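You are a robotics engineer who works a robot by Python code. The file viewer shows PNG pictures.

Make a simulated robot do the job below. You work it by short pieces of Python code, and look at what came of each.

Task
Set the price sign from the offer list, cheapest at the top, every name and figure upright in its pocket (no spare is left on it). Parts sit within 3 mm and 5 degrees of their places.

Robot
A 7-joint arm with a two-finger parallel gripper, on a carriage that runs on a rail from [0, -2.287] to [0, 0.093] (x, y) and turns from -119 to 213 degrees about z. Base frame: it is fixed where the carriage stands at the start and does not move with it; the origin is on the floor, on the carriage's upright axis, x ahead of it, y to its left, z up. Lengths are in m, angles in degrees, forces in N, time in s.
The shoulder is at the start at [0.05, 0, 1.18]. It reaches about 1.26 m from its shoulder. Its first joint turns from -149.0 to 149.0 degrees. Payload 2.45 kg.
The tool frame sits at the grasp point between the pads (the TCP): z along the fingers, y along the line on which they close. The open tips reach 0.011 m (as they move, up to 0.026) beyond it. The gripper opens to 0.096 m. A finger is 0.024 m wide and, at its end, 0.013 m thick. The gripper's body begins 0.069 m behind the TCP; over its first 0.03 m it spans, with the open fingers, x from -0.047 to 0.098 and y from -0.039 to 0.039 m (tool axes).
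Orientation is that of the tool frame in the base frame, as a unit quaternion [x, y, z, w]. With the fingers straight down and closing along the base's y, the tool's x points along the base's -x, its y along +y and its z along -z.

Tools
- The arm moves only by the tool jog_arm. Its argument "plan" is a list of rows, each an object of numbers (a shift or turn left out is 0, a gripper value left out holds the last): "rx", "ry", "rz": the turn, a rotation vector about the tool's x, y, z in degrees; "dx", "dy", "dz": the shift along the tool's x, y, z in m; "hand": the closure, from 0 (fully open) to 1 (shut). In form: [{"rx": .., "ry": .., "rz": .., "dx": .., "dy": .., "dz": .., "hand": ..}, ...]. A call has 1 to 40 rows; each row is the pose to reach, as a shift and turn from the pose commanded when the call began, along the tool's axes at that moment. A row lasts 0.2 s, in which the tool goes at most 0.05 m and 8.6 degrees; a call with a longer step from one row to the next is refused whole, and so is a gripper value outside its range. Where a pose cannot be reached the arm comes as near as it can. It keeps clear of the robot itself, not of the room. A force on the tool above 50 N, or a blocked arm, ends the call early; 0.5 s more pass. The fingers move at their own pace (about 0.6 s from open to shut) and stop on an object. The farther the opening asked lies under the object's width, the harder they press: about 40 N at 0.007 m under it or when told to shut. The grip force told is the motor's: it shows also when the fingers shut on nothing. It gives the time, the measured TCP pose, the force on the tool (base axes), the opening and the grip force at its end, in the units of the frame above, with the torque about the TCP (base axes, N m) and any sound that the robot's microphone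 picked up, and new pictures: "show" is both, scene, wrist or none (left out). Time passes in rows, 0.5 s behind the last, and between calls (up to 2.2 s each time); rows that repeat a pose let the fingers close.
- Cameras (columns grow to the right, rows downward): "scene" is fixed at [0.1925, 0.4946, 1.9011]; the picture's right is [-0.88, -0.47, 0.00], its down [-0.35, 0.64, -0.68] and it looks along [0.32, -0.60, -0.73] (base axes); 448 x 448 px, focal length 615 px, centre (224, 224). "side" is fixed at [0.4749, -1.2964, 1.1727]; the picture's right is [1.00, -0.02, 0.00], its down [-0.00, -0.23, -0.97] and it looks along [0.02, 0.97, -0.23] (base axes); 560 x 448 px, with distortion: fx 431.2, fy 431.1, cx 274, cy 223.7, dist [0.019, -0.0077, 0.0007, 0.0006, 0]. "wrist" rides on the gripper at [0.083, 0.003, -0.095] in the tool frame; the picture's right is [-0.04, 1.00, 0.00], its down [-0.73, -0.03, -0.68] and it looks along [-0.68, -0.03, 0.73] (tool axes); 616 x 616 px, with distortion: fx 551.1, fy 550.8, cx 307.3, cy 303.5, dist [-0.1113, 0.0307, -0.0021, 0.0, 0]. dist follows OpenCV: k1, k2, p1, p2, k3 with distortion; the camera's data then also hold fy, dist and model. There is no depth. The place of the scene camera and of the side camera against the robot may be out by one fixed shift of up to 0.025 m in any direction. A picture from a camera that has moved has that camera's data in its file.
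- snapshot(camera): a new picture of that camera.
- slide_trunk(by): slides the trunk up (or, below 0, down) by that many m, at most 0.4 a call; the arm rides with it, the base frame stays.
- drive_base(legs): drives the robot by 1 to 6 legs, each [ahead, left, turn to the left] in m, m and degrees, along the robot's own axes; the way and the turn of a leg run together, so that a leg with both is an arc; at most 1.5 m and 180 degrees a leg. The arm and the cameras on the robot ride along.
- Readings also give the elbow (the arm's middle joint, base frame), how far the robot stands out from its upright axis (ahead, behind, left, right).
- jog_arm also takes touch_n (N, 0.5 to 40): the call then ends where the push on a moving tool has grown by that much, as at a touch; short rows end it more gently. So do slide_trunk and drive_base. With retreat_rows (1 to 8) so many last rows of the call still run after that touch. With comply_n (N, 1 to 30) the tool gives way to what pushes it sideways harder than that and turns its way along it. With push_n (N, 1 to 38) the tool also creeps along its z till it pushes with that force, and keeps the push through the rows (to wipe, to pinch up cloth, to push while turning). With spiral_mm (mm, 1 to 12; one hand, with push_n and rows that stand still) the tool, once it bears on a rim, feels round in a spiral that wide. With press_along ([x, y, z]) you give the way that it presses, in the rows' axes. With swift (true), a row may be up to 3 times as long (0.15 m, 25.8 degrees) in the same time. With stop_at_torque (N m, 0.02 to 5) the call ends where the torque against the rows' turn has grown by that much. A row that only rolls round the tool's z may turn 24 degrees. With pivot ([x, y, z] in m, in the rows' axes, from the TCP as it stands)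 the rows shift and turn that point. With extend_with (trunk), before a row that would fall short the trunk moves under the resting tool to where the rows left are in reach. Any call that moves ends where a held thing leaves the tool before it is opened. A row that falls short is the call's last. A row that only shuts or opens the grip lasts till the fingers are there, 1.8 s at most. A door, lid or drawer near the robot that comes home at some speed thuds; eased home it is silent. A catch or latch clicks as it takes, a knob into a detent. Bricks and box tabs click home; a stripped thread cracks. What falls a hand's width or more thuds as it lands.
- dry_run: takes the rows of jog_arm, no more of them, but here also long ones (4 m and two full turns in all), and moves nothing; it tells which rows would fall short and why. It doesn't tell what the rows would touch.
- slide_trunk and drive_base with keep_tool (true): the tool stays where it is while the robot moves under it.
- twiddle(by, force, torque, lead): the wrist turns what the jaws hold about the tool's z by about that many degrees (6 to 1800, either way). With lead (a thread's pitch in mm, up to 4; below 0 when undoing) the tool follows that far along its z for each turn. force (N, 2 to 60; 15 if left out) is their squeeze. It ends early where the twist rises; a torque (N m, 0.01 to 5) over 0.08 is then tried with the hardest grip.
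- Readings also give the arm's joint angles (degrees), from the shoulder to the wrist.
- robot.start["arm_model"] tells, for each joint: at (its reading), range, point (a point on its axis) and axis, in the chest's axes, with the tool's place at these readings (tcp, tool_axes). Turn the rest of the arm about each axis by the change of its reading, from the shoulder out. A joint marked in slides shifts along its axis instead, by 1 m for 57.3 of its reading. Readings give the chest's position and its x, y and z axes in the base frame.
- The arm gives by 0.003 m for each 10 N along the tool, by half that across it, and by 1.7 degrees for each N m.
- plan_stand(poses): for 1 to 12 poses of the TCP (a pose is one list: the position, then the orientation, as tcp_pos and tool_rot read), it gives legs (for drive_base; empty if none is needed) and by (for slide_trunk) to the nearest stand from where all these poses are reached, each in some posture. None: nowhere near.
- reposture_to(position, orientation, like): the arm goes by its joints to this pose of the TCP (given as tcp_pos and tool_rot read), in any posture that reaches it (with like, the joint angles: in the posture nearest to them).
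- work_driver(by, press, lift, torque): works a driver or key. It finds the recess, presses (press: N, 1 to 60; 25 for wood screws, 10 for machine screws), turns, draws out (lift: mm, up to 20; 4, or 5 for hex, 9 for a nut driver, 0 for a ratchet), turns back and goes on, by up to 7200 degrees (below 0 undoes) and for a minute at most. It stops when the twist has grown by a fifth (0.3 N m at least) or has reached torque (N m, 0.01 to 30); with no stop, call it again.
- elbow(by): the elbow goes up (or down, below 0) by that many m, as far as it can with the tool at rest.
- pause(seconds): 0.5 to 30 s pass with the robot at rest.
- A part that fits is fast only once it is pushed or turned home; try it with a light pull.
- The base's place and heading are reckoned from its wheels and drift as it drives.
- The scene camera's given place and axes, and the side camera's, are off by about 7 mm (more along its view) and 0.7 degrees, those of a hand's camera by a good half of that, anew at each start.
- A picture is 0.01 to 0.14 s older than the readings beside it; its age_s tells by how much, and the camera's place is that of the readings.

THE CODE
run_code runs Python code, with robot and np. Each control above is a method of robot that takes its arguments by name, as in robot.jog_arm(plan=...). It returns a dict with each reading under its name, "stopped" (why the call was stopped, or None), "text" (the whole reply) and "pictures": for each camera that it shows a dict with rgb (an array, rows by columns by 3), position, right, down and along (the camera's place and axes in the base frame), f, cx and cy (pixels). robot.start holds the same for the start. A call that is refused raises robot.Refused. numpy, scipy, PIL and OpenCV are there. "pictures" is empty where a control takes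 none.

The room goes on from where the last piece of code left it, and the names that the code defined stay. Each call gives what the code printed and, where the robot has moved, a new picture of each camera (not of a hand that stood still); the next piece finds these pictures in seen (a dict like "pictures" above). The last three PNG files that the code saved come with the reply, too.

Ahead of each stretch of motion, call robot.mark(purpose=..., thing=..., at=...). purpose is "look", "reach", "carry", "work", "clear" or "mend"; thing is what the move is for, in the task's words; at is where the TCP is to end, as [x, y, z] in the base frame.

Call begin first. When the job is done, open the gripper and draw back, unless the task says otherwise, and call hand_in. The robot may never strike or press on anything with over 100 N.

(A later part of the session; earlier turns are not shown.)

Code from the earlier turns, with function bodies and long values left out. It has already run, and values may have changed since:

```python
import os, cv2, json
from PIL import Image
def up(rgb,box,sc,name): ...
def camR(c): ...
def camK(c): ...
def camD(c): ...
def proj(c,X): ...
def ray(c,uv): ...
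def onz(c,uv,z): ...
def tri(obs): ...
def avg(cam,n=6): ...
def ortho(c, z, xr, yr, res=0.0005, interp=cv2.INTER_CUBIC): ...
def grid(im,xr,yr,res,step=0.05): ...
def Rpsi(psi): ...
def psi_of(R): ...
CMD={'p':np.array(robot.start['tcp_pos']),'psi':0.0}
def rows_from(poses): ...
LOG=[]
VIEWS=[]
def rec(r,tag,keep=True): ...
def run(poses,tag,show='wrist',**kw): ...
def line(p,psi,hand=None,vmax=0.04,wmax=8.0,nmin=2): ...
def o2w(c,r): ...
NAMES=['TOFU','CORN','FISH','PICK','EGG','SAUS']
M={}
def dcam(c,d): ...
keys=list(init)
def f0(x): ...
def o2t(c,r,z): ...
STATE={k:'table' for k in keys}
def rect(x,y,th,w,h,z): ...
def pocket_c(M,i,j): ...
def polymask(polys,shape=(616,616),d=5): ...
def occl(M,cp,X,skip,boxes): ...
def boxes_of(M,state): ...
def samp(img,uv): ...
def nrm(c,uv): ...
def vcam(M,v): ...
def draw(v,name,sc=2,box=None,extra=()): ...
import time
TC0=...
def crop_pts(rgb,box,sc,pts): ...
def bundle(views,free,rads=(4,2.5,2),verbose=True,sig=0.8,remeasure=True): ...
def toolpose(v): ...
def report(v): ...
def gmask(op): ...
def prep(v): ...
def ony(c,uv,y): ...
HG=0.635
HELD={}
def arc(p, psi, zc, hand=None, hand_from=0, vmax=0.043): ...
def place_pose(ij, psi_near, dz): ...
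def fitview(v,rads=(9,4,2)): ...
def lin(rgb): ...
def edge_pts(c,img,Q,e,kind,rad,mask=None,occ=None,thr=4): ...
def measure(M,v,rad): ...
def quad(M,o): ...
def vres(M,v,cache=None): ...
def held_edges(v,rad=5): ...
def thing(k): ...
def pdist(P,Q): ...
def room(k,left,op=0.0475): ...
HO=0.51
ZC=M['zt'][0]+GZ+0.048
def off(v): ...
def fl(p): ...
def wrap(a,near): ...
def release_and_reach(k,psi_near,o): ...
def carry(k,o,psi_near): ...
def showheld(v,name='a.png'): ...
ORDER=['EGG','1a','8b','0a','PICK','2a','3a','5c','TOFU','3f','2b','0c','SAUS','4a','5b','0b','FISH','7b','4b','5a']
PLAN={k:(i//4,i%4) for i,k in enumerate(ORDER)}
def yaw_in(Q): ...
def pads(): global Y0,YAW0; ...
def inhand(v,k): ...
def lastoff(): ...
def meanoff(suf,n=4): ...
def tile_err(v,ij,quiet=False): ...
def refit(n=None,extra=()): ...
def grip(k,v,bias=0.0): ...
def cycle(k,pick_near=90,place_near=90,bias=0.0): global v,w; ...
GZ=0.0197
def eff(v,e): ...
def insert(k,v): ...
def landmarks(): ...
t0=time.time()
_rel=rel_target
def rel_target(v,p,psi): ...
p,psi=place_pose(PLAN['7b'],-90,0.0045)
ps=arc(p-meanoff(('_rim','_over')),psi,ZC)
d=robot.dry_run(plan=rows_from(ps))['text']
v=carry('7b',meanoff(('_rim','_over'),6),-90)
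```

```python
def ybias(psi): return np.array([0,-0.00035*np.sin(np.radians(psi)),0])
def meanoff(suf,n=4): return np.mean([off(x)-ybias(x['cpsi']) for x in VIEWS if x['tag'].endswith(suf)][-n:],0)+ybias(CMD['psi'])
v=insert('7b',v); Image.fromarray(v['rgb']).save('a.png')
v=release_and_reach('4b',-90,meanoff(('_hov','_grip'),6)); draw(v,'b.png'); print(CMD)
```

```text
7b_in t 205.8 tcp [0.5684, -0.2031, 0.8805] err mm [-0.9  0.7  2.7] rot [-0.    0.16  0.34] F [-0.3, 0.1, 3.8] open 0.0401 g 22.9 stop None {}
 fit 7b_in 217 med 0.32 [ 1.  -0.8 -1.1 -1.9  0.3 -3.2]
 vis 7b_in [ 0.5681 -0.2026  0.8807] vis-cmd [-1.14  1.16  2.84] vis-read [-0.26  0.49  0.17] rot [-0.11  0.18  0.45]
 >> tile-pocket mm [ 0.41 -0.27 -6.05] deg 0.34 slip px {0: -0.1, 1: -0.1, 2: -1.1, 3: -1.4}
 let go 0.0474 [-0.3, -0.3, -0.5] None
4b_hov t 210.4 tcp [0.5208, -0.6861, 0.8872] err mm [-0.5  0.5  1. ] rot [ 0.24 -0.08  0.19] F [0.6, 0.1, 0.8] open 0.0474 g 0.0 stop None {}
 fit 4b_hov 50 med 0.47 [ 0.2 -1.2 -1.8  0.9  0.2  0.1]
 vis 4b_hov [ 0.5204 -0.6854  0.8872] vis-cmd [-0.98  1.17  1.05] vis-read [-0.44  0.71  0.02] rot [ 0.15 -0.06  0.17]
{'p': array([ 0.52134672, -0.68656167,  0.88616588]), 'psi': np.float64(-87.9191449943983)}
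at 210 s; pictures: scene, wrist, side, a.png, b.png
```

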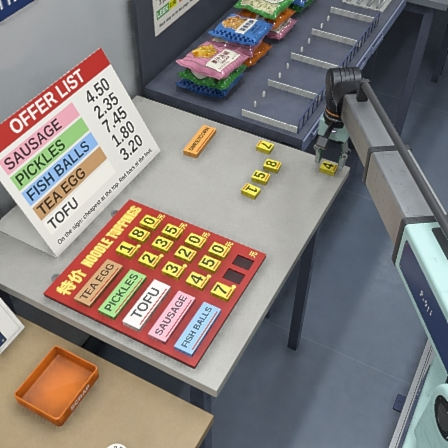

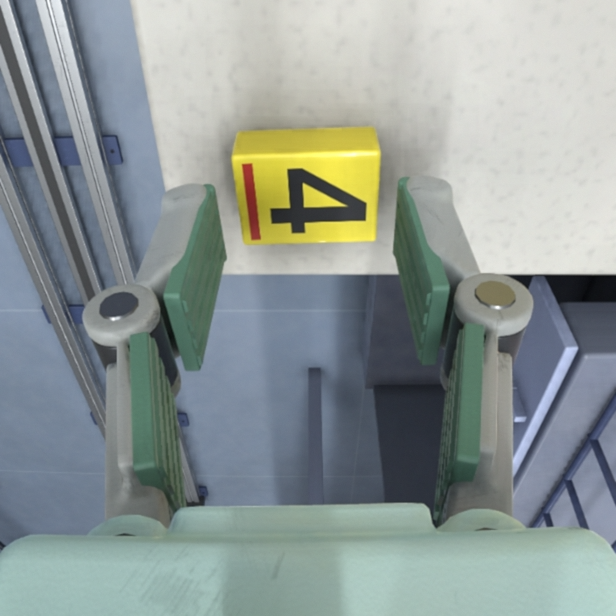

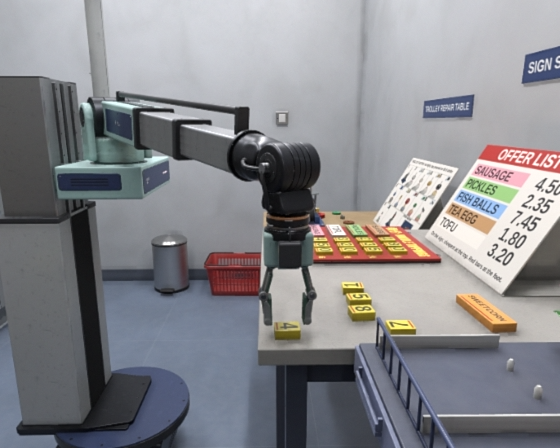

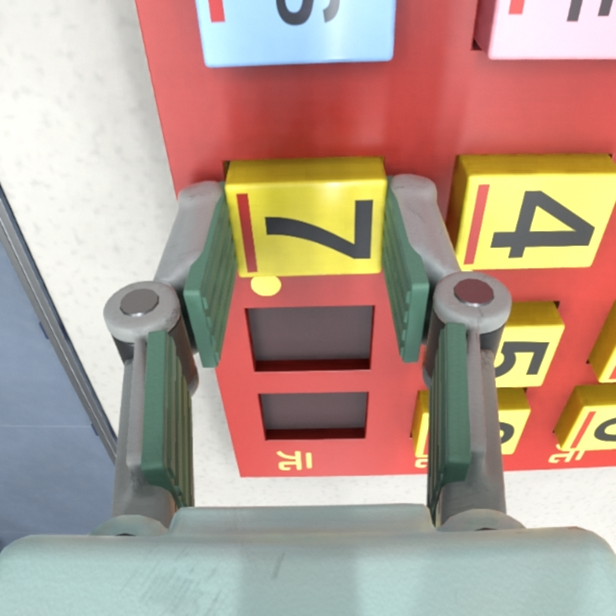

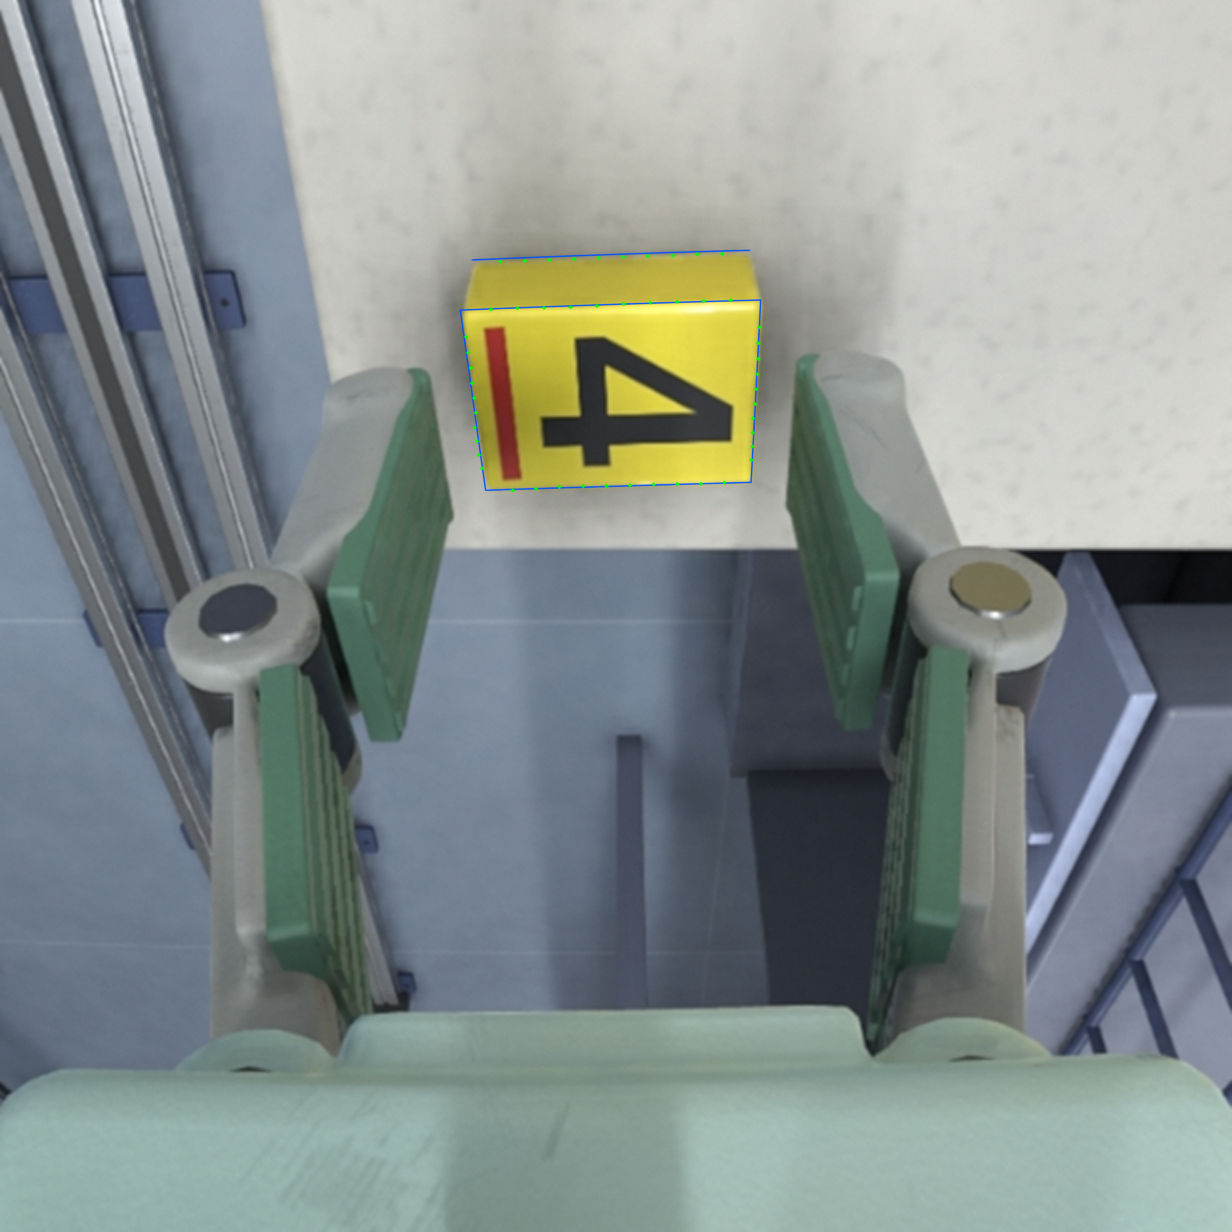

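```python
def grip(k,v,bias=0.0):
    old=M['T'+k].copy(); bundle([v],['T'+k],rads=(6,2),verbose=False); T=M['T'+k]
    print(' tile shift',np.round((T-old)[:2]*1e3,2),'room',room(k,[n for n in STATE if STATE[n]=='table'])); assert np.linalg.norm((T-old)[:2])<0.0018
    ps=90+np.degrees(T[2]); ps=CMD['psi']+((ps-CMD['psi']+90)%180-90); mo=meanoff(('_grip',),8)
    p,psi=rel_target(v,(T[0]+bias*np.cos(T[2]),T[1]+bias*np.sin(T[2]),M['zt'][0]+GZ),ps); assert np.linalg.norm((p-CMD['p'])[:2])<0.005
    r,w=run([(p+[0,0,0.0105],psi,None),(p+[0,0,0.0055],psi,None),(p+[0,0,0.0015],psi,None),(p,psi,None),(p,psi,HG)],k+'_grip',touch_n=8)
    assert r['stopped'] is None and 0.038<r['opening']<0.0415 and r['gripper_force']>10
    prep(w); w['state'][k]='hand'
    t=dcam(TC0,M['he']); hw=0.016
    m0=w['mask']; w['mask']=m0|polymask([cv2.convexHull(proj(t,[[a,b,c] for a in np.linspace(-hw,hw,5) for b in(-.021,.021) for c in(GZ-.001,GZ+.016)]).round().astype(np.int32))[:,0]],d=3)
    measure(M,w,9)
    if sum(len(m[2]) for m in w['meas'])>=50: bundle([w],['V'+w['tag']],rads=(9,4,2))
    else:
        pc=toolpose(w)[0]; est=0.25*pc+0.25*(w['tcp']+[-0.0008,0.0003,0.0003])+0.5*(w['cmd']+mo); M['V'+w['tag']][:3]=camR(w)@(est-pc)
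    w['mask']=m0; report(w); inhand(w,k); STATE[k]='hand'; return w
w=grip('4b',v)
v=carry('4b',meanoff(('_rim','_over'),6),-90); showheld(v,'a.png')
v=insert('4b',v)
```

```text
tile shift [-0.01 -0.04] room [(81.7, '8a'), (140.0, '8a')]
4b_grip t 212.3 tcp [0.5208, -0.6841, 0.8743] err mm [-0.5  2.2  2.4] rot [ 0.08  0.08 -0.43] F [0.1, -0.4, 1.2] open 0.0402 g 23.3 stop None {}
 vis 4b_grip [ 0.5201 -0.6847  0.8736] vis-cmd [-1.16  1.64  1.64] vis-read [-0.7  -0.61 -0.74] rot [-0.    0.09 -0.21]
 in hand 4b [-0.53  0.13 20.24] moved [ 0.  -0.5] -0.55 edges [('top', 1, 10), ('top', 3, 9), ('bot', 3, 10)]
4b_over t 215.8 tcp [0.5686, -0.2546, 0.8908] err mm [-0.9  0.6  0.2] rot [-0.16  0.16 -0.02] F [0.0, -0.5, -0.5] open 0.0402 g 23.4 stop None {}
 fit 4b_over 134 med 0.23 [ 0.8 -2.1 -0.7 -1.5  0.4 -1.6]
 vis 4b_over [ 0.5675 -0.2535  0.891 ] vis-cmd [-2.03  1.64  0.34] vis-read [-1.14  1.07  0.18] rot [-0.2   0.11  0.21]
 >> tile-pocket mm [-0.46  0.22  3.67] deg 0.21 slip px {0: 0.6, 1: 3.3, 2: 0.5, 3: -5.0}
4b_in t 217.0 tcp [0.5696, -0.2541, 0.8827] err mm [-0.1  1.1  2.3] rot [-0.16  0.16  0.06] F [1.3, -0.2, 4.7] open 0.0402 g 23.3 stop None {}
 fit 4b_in 128 med 0.36 [-0.5 -1.7 -0.8 -1.2 -0.2 -2.2]
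 vis 4b_in [ 0.5684 -0.2533  0.883 ] vis-cmd [-1.29  1.86  2.67] vis-read [-1.21  0.8   0.35] rot [-0.2   0.2   0.27]
 >> tile-pocket mm [ 0.4   0.44 -4.27] deg 0.19 slip px {0: 0.6, 1: 3.3, 2: 0.5, 3: -4.6}
Traceback (most recent call last):
  File "code37", line 19, in <module>
    v=insert('4b',v)
  File "code33", line 22, in insert
    assert e[2]<-0.0046 and np.abs(e[:2]).max()<0.0015, 'not seated'
           ^^^^^^^^^^^^^^^^^^^^^^^^^^^^^^^^^^^^^^^^^^^
AssertionError: not seated
at 217 s; pictures: scene, wrist, side, a.png
```

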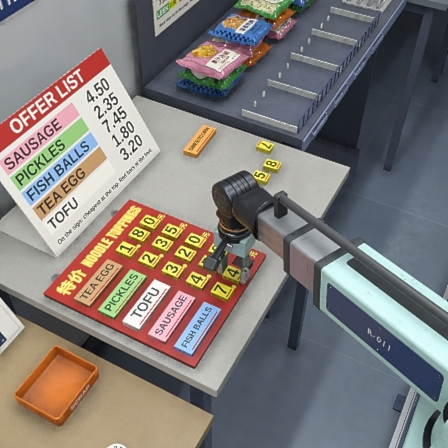

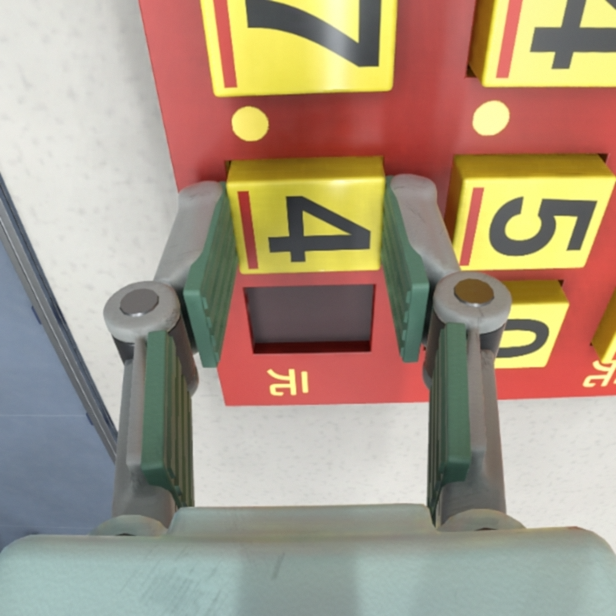

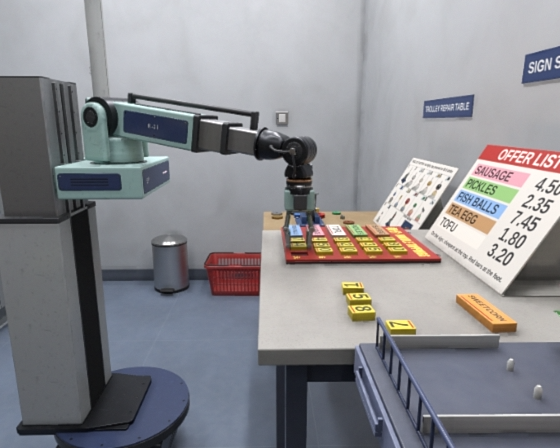

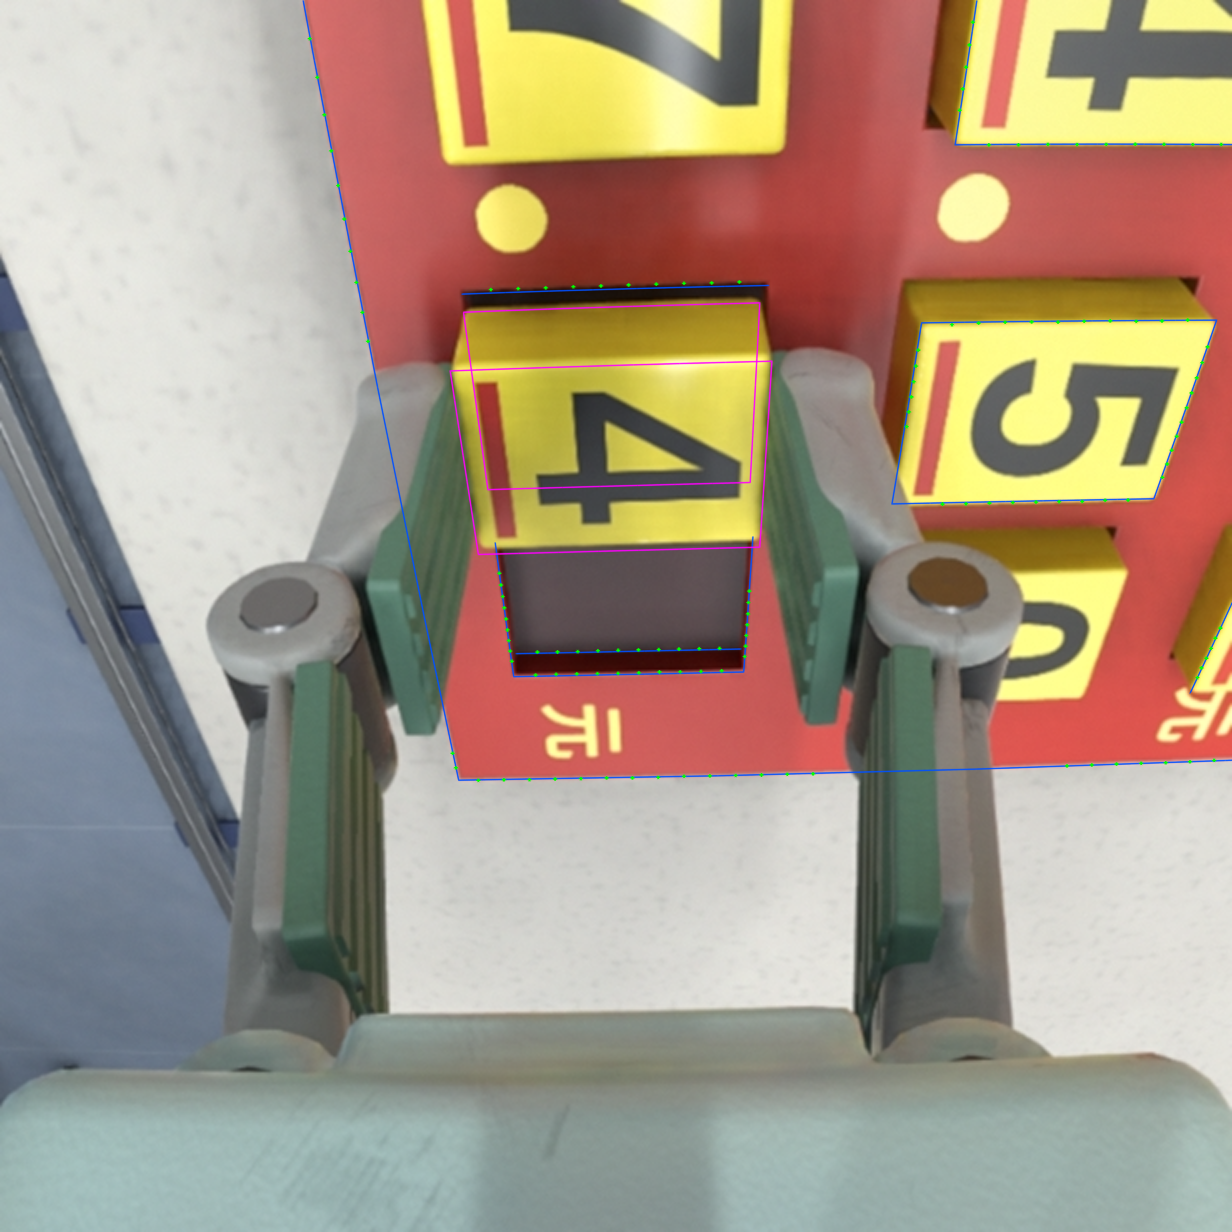

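```python
t=dcam(TC0,M['he']); c=HELD['top'].mean(0); print('px per mm down',proj(t,c+[0,0,.001])-proj(t,c))
g=lambda a:cv2.cvtColor(a,cv2.COLOR_RGB2GRAY).astype(np.float32)[186:268,240:378]
W=np.eye(2,3,dtype=np.float32); W[1,2]=-3; cc,W=cv2.findTransformECC(g(w['rgb']),g(v['rgb']),W,cv2.MOTION_AFFINE,(3,100,1e-6)); print(cc,W, W@[69,41,1]-[69,41])
u=dict(v); u['state']=dict(v['state'],**{'4b':PLAN['4b']}); u['mask']=gmask(0.043); M['P4b']=np.zeros(3)
bundle([u],['P4b'],rads=(6,2)); print(np.round(M['P4b']*1e3,2)); draw(u,'a.png',4,(200,120,616,330)); del M['P4b']
```

```text
px per mm down [[ 0.00541172 -2.19367195]]
0.9700207497571215 [[ 9.9219334e-01  1.3171720e-03  3.7329423e-01]
 [ 1.0864660e-03  1.0013580e+00 -3.3120995e+00]] [-0.11136117 -3.18145398]
 fit 4b_over 152 med 0.21 [ 0.8 -2.1 -0.7 -1.5  0.4 -1.6]
[-1.49  1.08 19.25]
at 217 s; pictures: a.png
```

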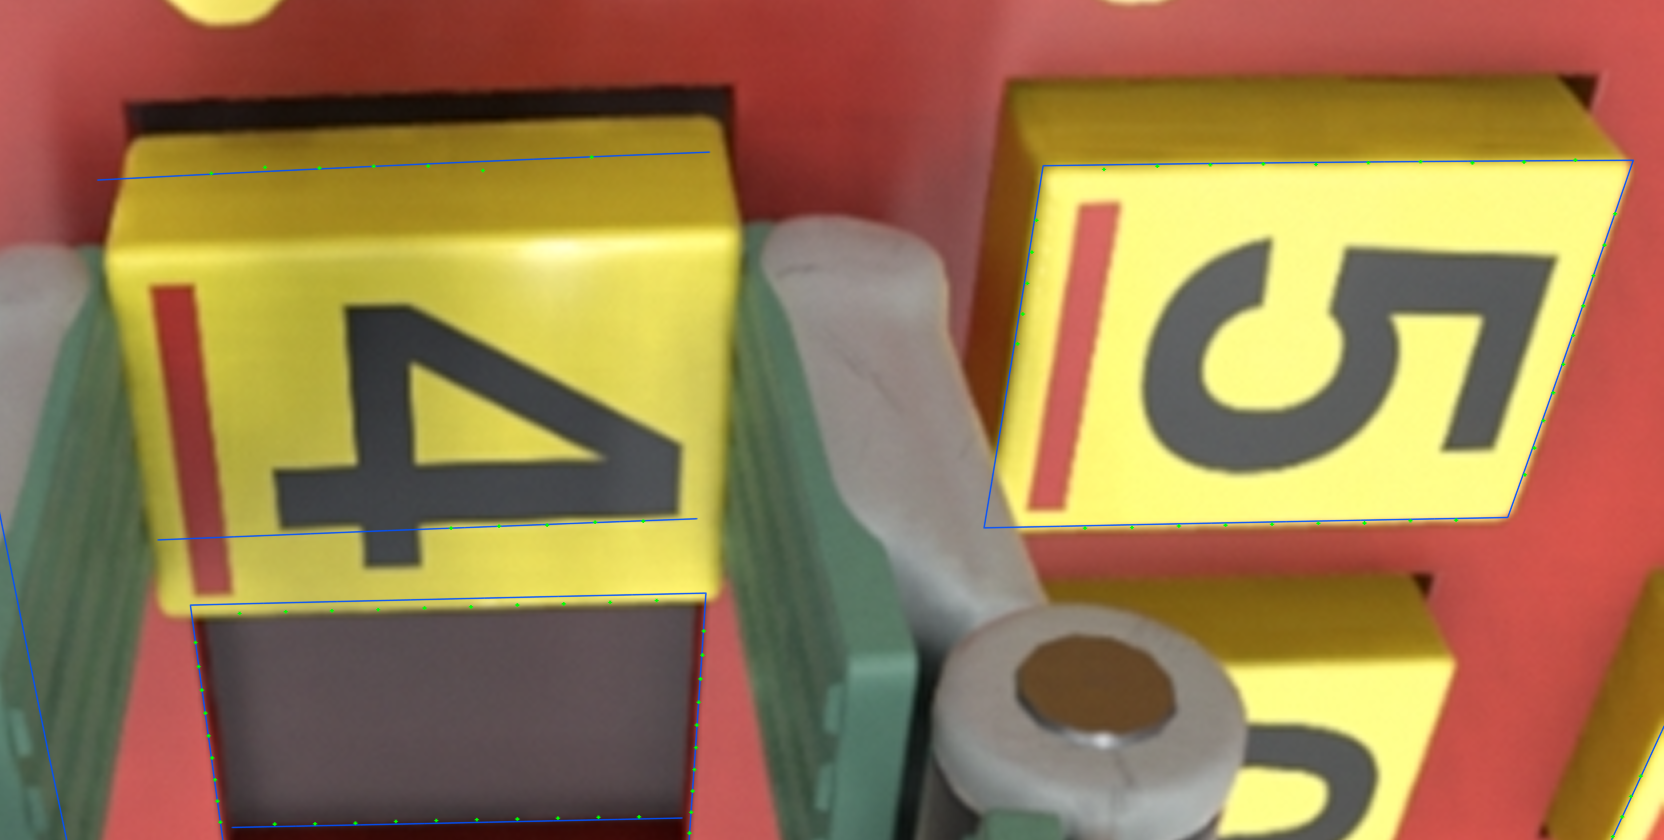

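```python
v=VIEWS[-1]; print(v['tag'])
W=np.eye(2,3,dtype=np.float32); W[1,2]=-3; cc,W=cv2.findTransformECC(g(w['rgb']),g(v['rgb']),W,cv2.MOTION_AFFINE,(3,100,1e-6)); print(cc,W, W@[69,41,1]-[69,41])
u=dict(v); u['state']=dict(v['state'],**{'4b':PLAN['4b']}); u['mask']=gmask(0.043); M['P4b']=np.zeros(3)
bundle([u],['P4b'],rads=(6,2)); print(np.round(M['P4b']*1e3,2)); draw(u,'a.png',4,(200,120,616,330)); del M['P4b']
```

```text
4b_in
0.9699222506714612 [[ 9.9194795e-01  1.5745875e-03  3.7460792e-01]
 [ 6.8280980e-04  1.0014894e+00 -3.2883239e+00]] [-0.11642551 -3.18014457]
 fit 4b_in 149 med 0.31 [-0.5 -1.7 -0.8 -1.2 -0.2 -2.2]
[-0.    0.44  7.48]
at 217 s; pictures: a.png
```

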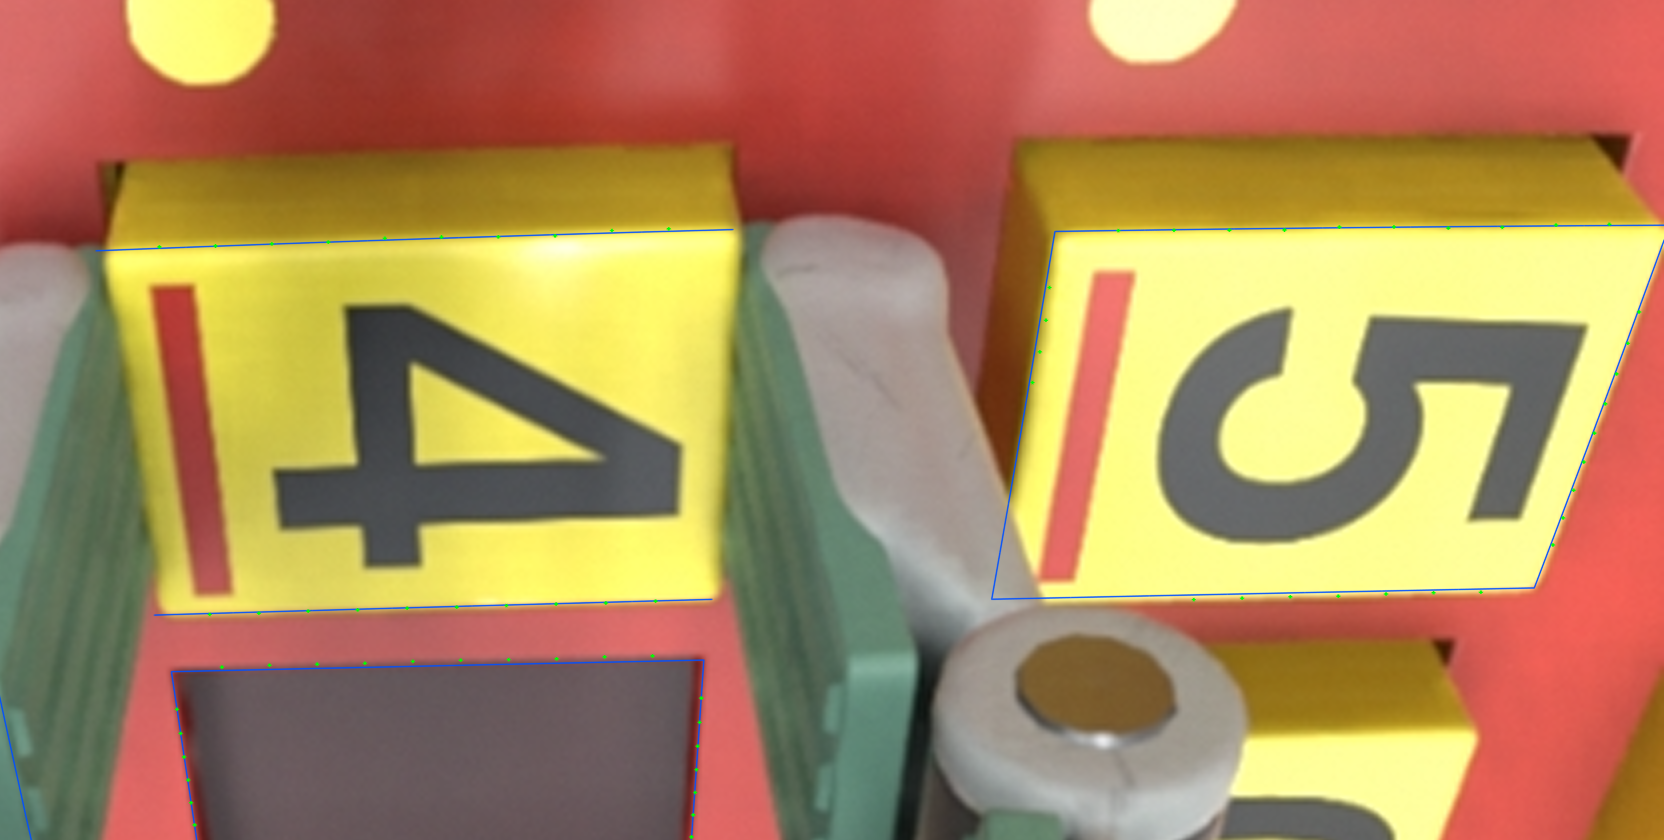

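```python
vs=[x for x in VIEWS if x['tag'] in('7b_over','7b_in','4b_over','4b_in')]
for k in('FISH','7b','0b'): M['P'+k]=np.zeros(3)
for x in vs: measure(M,x,6)
ks=sorted({m[0][1] for x in vs for m in x['meas'] if m[0][0]=='set'})
bundle(vs,['P'+k for k in ks]+['V'+x['tag'] for x in vs],rads=(6,3,2))
print({k:np.round(M['P'+k][:2]*1e3,1).tolist() for k in ks})
for x in vs: report(x)
GZ=0.0191
v=release_and_reach('5a',-90,meanoff(('_hov','_grip'),6))
w=grip('5a',v)
v=carry('5a',meanoff(('_rim','_over'),6),-90); showheld(v,'a.png')
W=np.eye(2,3,dtype=np.float32); cc,W=cv2.findTransformECC(g(w['rgb']),g(v['rgb']),W,cv2.MOTION_AFFINE,(3,100,1e-6)); print(cc, W@[69,41,1]-[69,41])
```

```text
fit 7b_over 254 med 0.13 [-0.5 -0.6  0.5  1.7  0.3 -1.5]
 fit 7b_in 230 med 0.12 [ 1.   0.  -0.7  1.   0.3 -1.7]
 fit 4b_over 169 med 0.13 [ 0.9 -1.1 -0.1  2.  -0.1 -0.5]
 fit 4b_in 163 med 0.19 [-0.5 -0.9 -0.2  1.5 -0.2 -1.3]
{'0b': [-0.1, -0.4], '0c': [-0.8, -0.0], '2b': [-0.3, 0.4], '4a': [0.4, 0.3], '5b': [-0.2, -0.7], '7b': [0.6, -0.4], 'FISH': [0.0, -0.2], 'SAUS': [-0.3, -0.0]}
 vis 7b_over [ 0.5681 -0.2024  0.8923] vis-cmd [-1.27  0.8   2.17] vis-read [-1.8  -0.59  0.47] rot [0.1  0.22 0.19]
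 vis 7b_in [ 0.5681 -0.2032  0.8806] vis-cmd [-1.14  0.53  2.79] vis-read [-0.25 -0.15  0.12] rot [0.05 0.12 0.38]
 vis 4b_over [ 0.5675 -0.2543  0.8909] vis-cmd [-2.02  0.89  0.22] vis-read [-1.13  0.32  0.06] rot [-0.    0.08  0.14]
 vis 4b_in [ 0.5684 -0.254   0.8829] vis-cmd [-1.3   1.2   2.53] vis-read [-1.23  0.14  0.2 ] rot [-0.05  0.15  0.23]
 let go 0.0472 [0.2, 0.2, 0.5] None
5a_hov t 221.1 tcp [0.6581, -0.5707, 0.8856] err mm [ 0.7 -0.4 -0.2] rot [0.   0.   0.14] F [0.0, 1.1, 0.0] open 0.0472 g 0.0 stop None {}
 fit 5a_hov 154 med 0.35 [ 1.3 -0.3 -1.3  0.6  1.3 -0.2]
 vis 5a_hov [ 0.657  -0.5691  0.8859] vis-cmd [-0.45  1.21  0.05] vis-read [-1.11  1.62  0.27] rot [-0.05  0.18  0.13]
 tile shift [-0.04 -0.21] room [(26.6, '1f'), (27.4, '8a')]
5a_grip t 223.2 tcp [0.657, -0.5704, 0.8733] err mm [-0.3  0.1  1.7] rot [ 0.    0.   -0.01] F [0.4, 1.0, -0.4] open 0.0398 g 23.4 stop None {}
 fit 5a_grip 89 med 0.23 [ 0.6 -1.3 -1.1  1.3  1.5 -1. ]
 vis 5a_grip [ 0.656  -0.5697  0.8722] vis-cmd [-1.31  0.83  0.6 ] vis-read [-1.02  0.69 -1.07] rot [-0.01  0.05  0.09]
 in hand 5a [ 0.93  0.43 18.91] moved [-0.   0.2] 0.06 edges [('top', 1, 10), ('top', 3, 8), ('bot', 3, 10)]
5a_over t 226.1 tcp [0.5705, -0.3001, 0.8907] err mm [0.8 0.4 1.1] rot [ 0.   -0.16  0.22] F [-0.5, -0.2, 0.9] open 0.0398 g 23.3 stop None {}
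 fit 5a_over 88 med 0.18 [ 0.  -1.  -0.4  2.  -0.2  1. ]
 vis 5a_over [ 0.57   -0.2996  0.8914] vis-cmd [0.34 0.89 1.82] vis-read [-0.46  0.53  0.71] rot [ 0.03 -0.19  0.25]
 >> tile-pocket mm [ 2.03 -0.25  5.42] deg 0.25 slip px {0: 0.1, 1: -0.1, 2: 0.2, 3: 0.0}
0.956426023231726 [-0.14509044 -0.33901109]
at 226 s; pictures: scene, wrist, side, a.png
```

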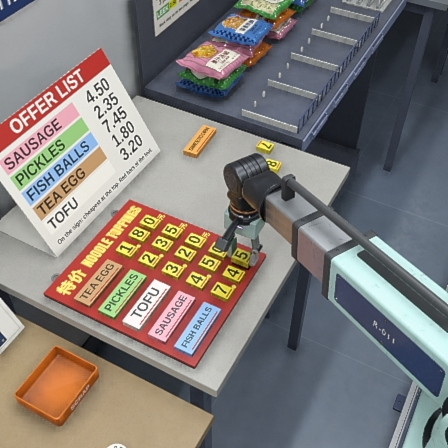

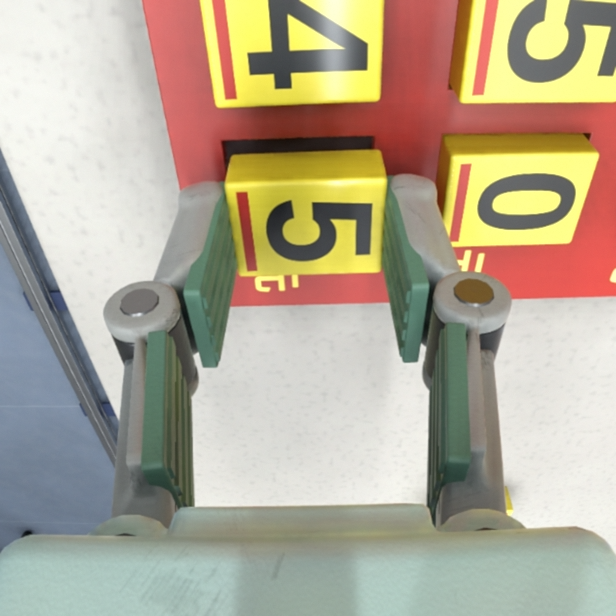

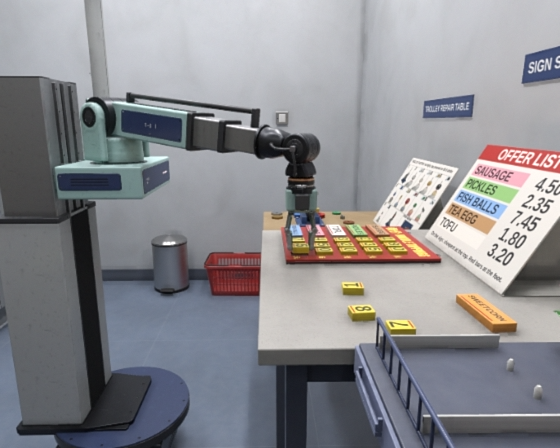

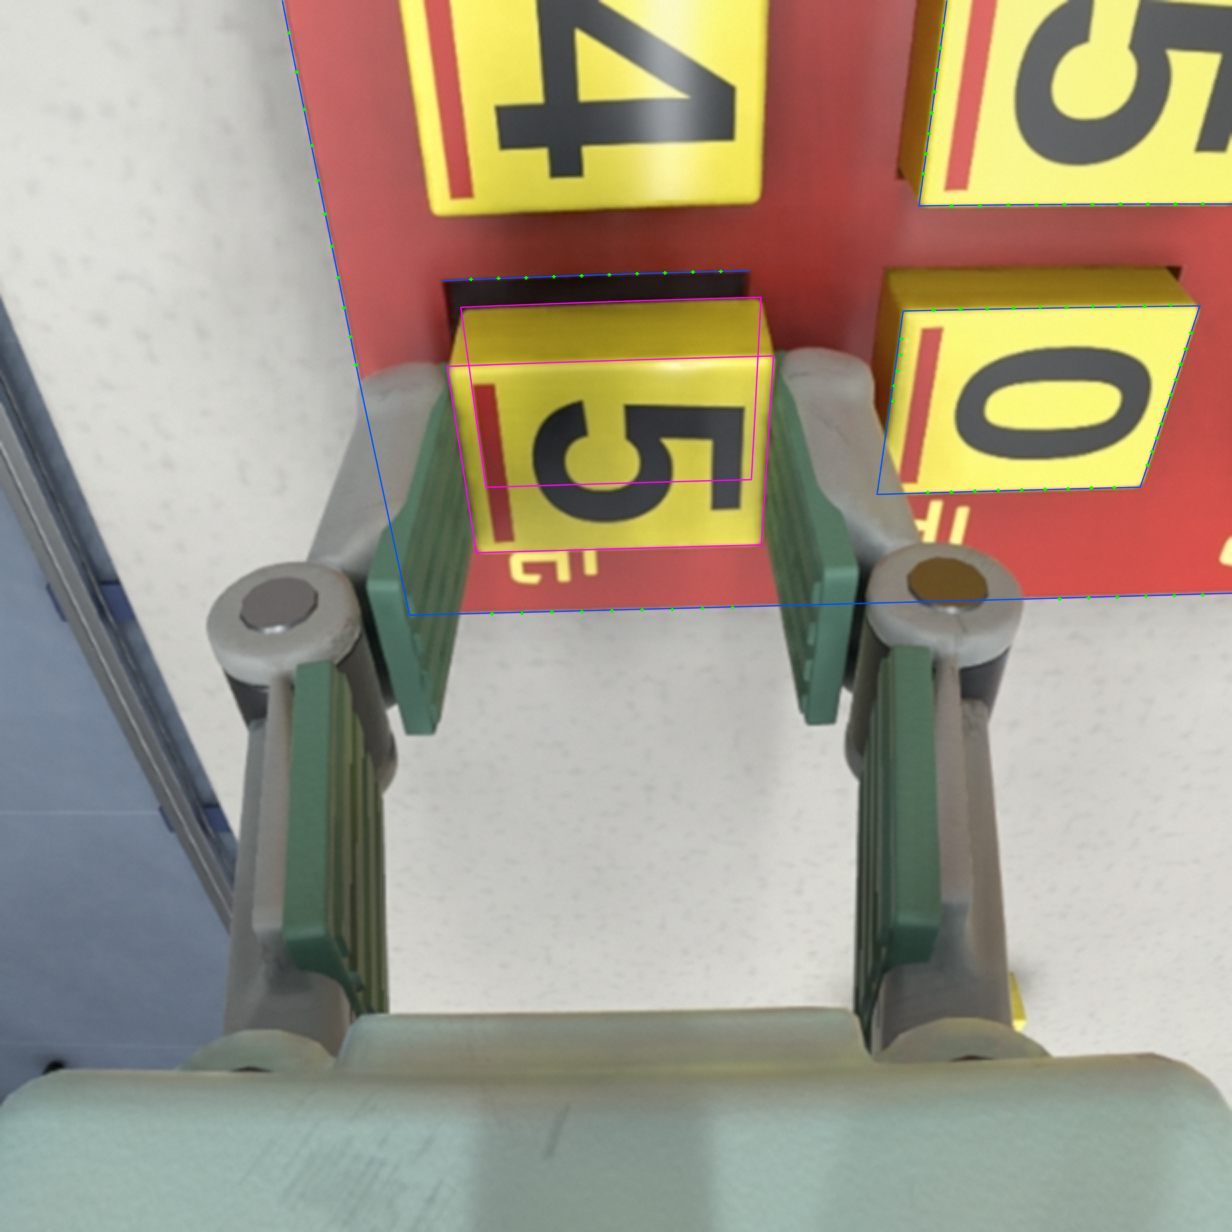

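```python
def ybias(psi): return np.zeros(3)
v=insert('5a',v)
```

```text
5a_rim t 226.8 tcp [0.5679, -0.2994, 0.8866] err mm [-0.5  0.7  0.6] rot [-0.08 -0.24 -0.2 ] F [-0.5, 0.2, -0.7] open 0.0398 g 22.9 stop None {}
 fit 5a_rim 88 med 0.22 [ 0.1 -0.7 -0.3  1.4 -0.6  1.1]
 vis 5a_rim [ 0.5675 -0.2993  0.8876] vis-cmd [-0.87  0.8   1.65] vis-read [-0.4   0.11  1.02] rot [ 0.05 -0.23 -0.11]
 >> tile-pocket mm [-0.47  0.04  1.63] deg -0.26 slip px {0: 0.1, 1: -0.1, 2: 0.2, 3: 0.1}
5a_in t 227.9 tcp [0.568, -0.3007, 0.8806] err mm [-1.1 -0.6  2.9] rot [-0.08 -0.08 -0.3 ] F [0.6, 0.9, 5.3] open 0.0398 g 23.8 stop None {}
 fit 5a_in 73 med 0.21 [ 0.3 -0.8 -0.   1.8 -0.2  1.2]
 vis 5a_in [ 0.5674 -0.2992  0.8805] vis-cmd [-1.75  0.97  2.76] vis-read [-0.64  1.54 -0.11] rot [ 0.04 -0.11 -0.24]
 >> tile-pocket mm [-0.68  0.17 -5.5 ] deg -0.29 slip px {0: 0.1, 1: 0.0, 2: 0.3, 3: 0.3}
at 228 s; pictures: scene, wrist, side
```

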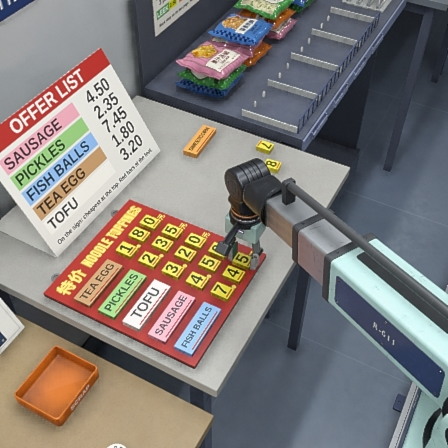

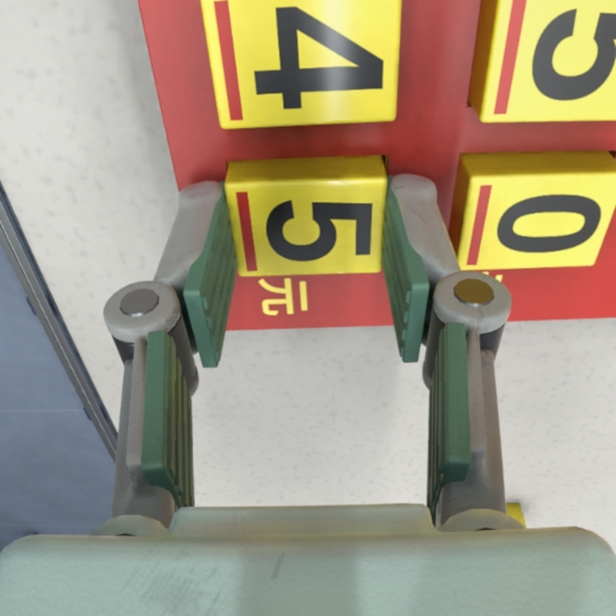

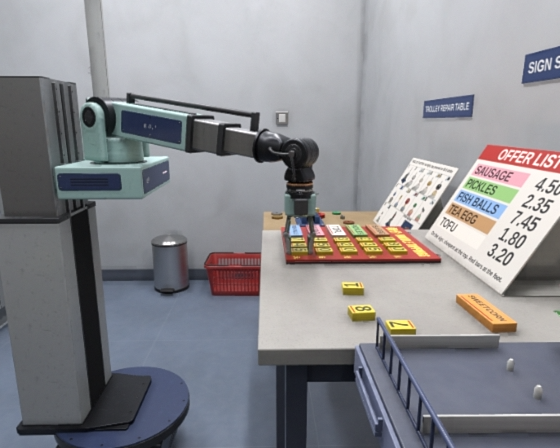

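```python
end=np.array([0.42,-0.47,1.03])
robot.mark(purpose='clear',thing='price sign',at=fl(end))
r=robot.jog_arm(plan=[{'hand':HO}]); print(r['opening'],r['wrist_force']); assert r['opening']>0.045
STATE['5a']=PLAN['5a']; HELD.clear()
p0=CMD['p'].copy(); c1=p0+[0,0,0.13]; ts=np.linspace(0,1,12)[1:]; ts=ts*ts*(3-2*ts)
pts=[(1-t)**2*p0+2*t*(1-t)*c1+t*t*end for t in ts]; print(np.round((np.array(pts)-p0)*1e3)[:4])
r,vend=run([(q,CMD['psi'],0.0 if q[2]>p0[2]+0.06 else None) for q in pts],'end')
S=avg('scene'); D=avg('side')
S.update(kind='scene',tag='scene_end',state=dict(STATE)); 
T0={k:M['T'+k].copy() for k in keys}; s0_=M['sign'].copy()
for k in ORDER: M['P'+k]=np.zeros(3)
sp=[k for k in keys if STATE[k]=='table']
bundle([S],['P'+k for k in ORDER]+['T'+k for k in sp],rads=(2,2))
for k in ORDER: print(k,PLAN[k],np.round(M['P'+k][:2]*1e3,1),np.round(np.degrees(M['P'+k][2]),1))
for k in sp: print('spare',k,np.round((M['T'+k]-T0[k])[:2]*1e3,1))
Image.fromarray(ortho(vcam(M,S),0.861,(0.49,0.93),(-0.73,0.01),0.0006)).save('a.png')
up(D['rgb'],(270,210,450,275),7,'b.png')
print([l[0] for l in LOG if l[3]['stopped']], max(np.linalg.norm(l[3]['wrist_force']) for l in LOG), {k for l in LOG for k in l[3]})
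```

```text
0.0473 [-0.2, -0.2, -0.4]
[[ -0.  -0.   6.]
 [ -1.  -1.  22.]
 [ -5.  -6.  44.]
 [-13. -15.  68.]]
end t 231.8 tcp [0.4178, -0.4689, 1.0281] err mm [-2.2  1.1 -1.9] rot [ 0.   -0.16 -0.14] F [0.6, 0.1, 1.0] open 0.0961 g 0.2 stop None {}
 fit scene_end 1430 med 0.09 [0.]
EGG (0, 0) [0.1 0.4] 0.1
1a (0, 1) [-0.2 -0.7] 0.0
8b (0, 2) [0.5 0.5] 0.0
0a (0, 3) [-0.4  0.4] -0.0
PICK (1, 0) [-0.5 -0. ] 0.2
2a (1, 1) [ 0.2 -0. ] 0.0
3a (1, 2) [-0.7 -0.6] 0.0
5c (1, 3) [0.2 0.5] -0.0
TOFU (2, 0) [ 0.2 -0.8] 0.0
3f (2, 1) [0.1 0. ] 0.0
2b (2, 2) [-0.2 -0.1] 0.0
0c (2, 3) [-0.8  0.4] -0.0
SAUS (3, 0) [-0.4  0.1] 0.3
4a (3, 1) [0.3 0.3] -0.0
5b (3, 2) [-0.2 -0.8] 0.0
0b (3, 3) [-0.2 -0.3] -0.0
FISH (4, 0) [-0.2 -0.1] 0.1
7b (4, 1) [ 0.7 -0.4] -0.0
4b (4, 2) [ 0.5 -0.1] 0.0
5a (4, 3) [-0.6 -0.1] -0.0
spare CORN [-0.1  0.1]
spare 7a [-0.5  0.2]
spare 1f [1.  0.2]
spare 8a [0.3 0.2]
[] 5.409251334519408 {'opening', 'robot x, y, heading', "joints allow a turn about the tool's z of", 'stopped', 'joint angles', 'trunk travel left (down, up)', 'tool_rot', 'chest position', 'elbow', 'chest axes', 'stands out', 'text', 'tcp_pos', 'time', 'arm_model', 'gripper_force', 'wrist_torque', 'wrist_force'}
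at 232 s; pictures: scene, wrist, side, a.png, b.png
```

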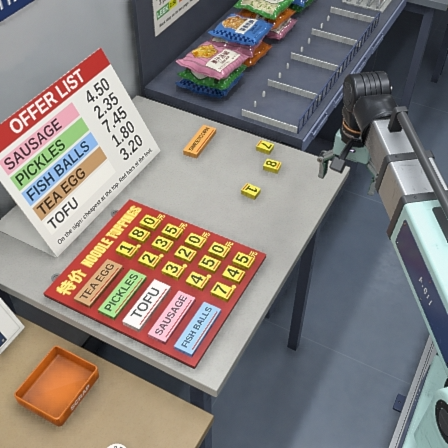

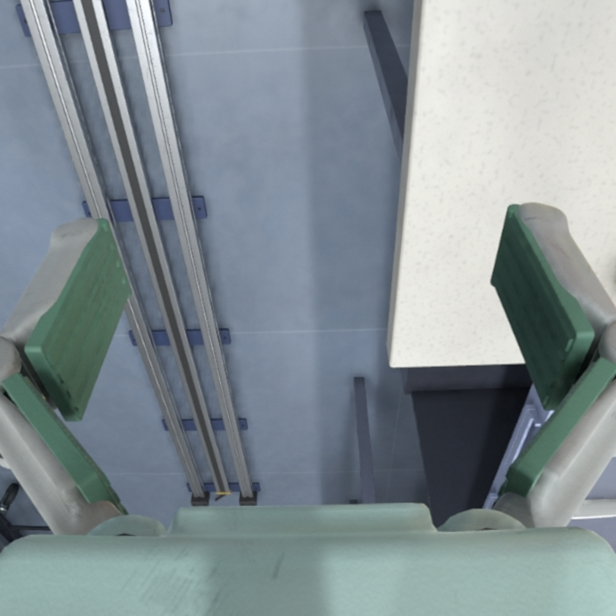

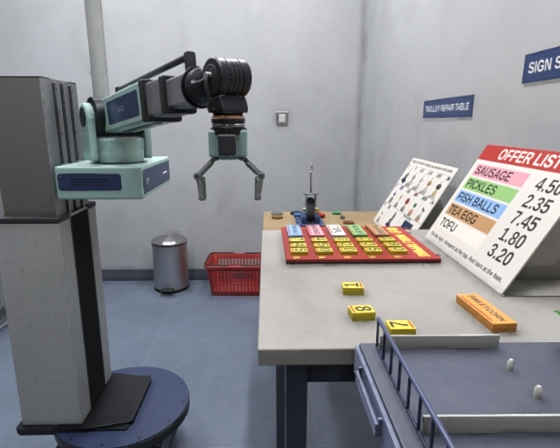

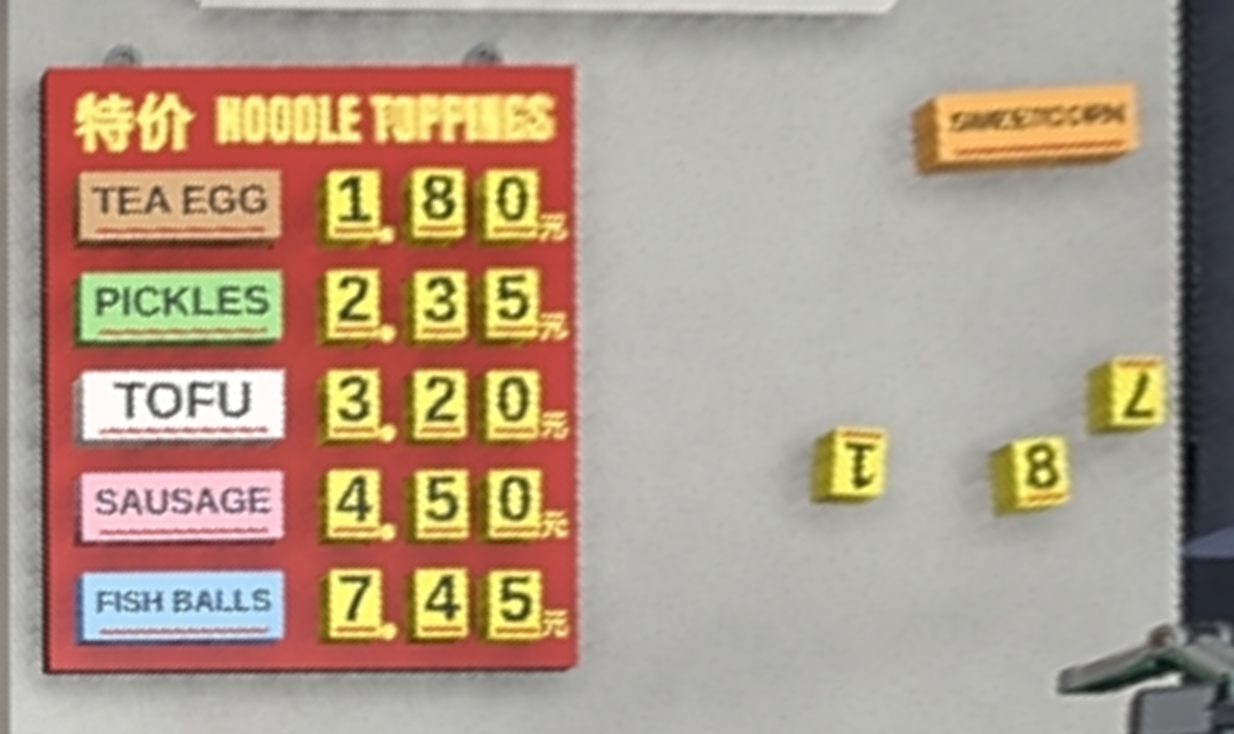

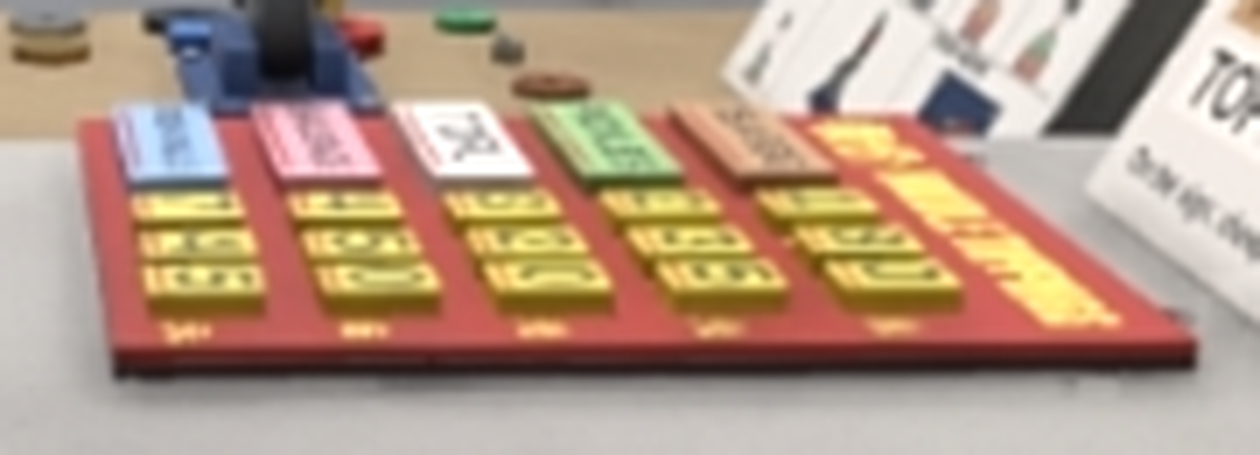

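Request:
hand_in()

```text
Handed in.
```

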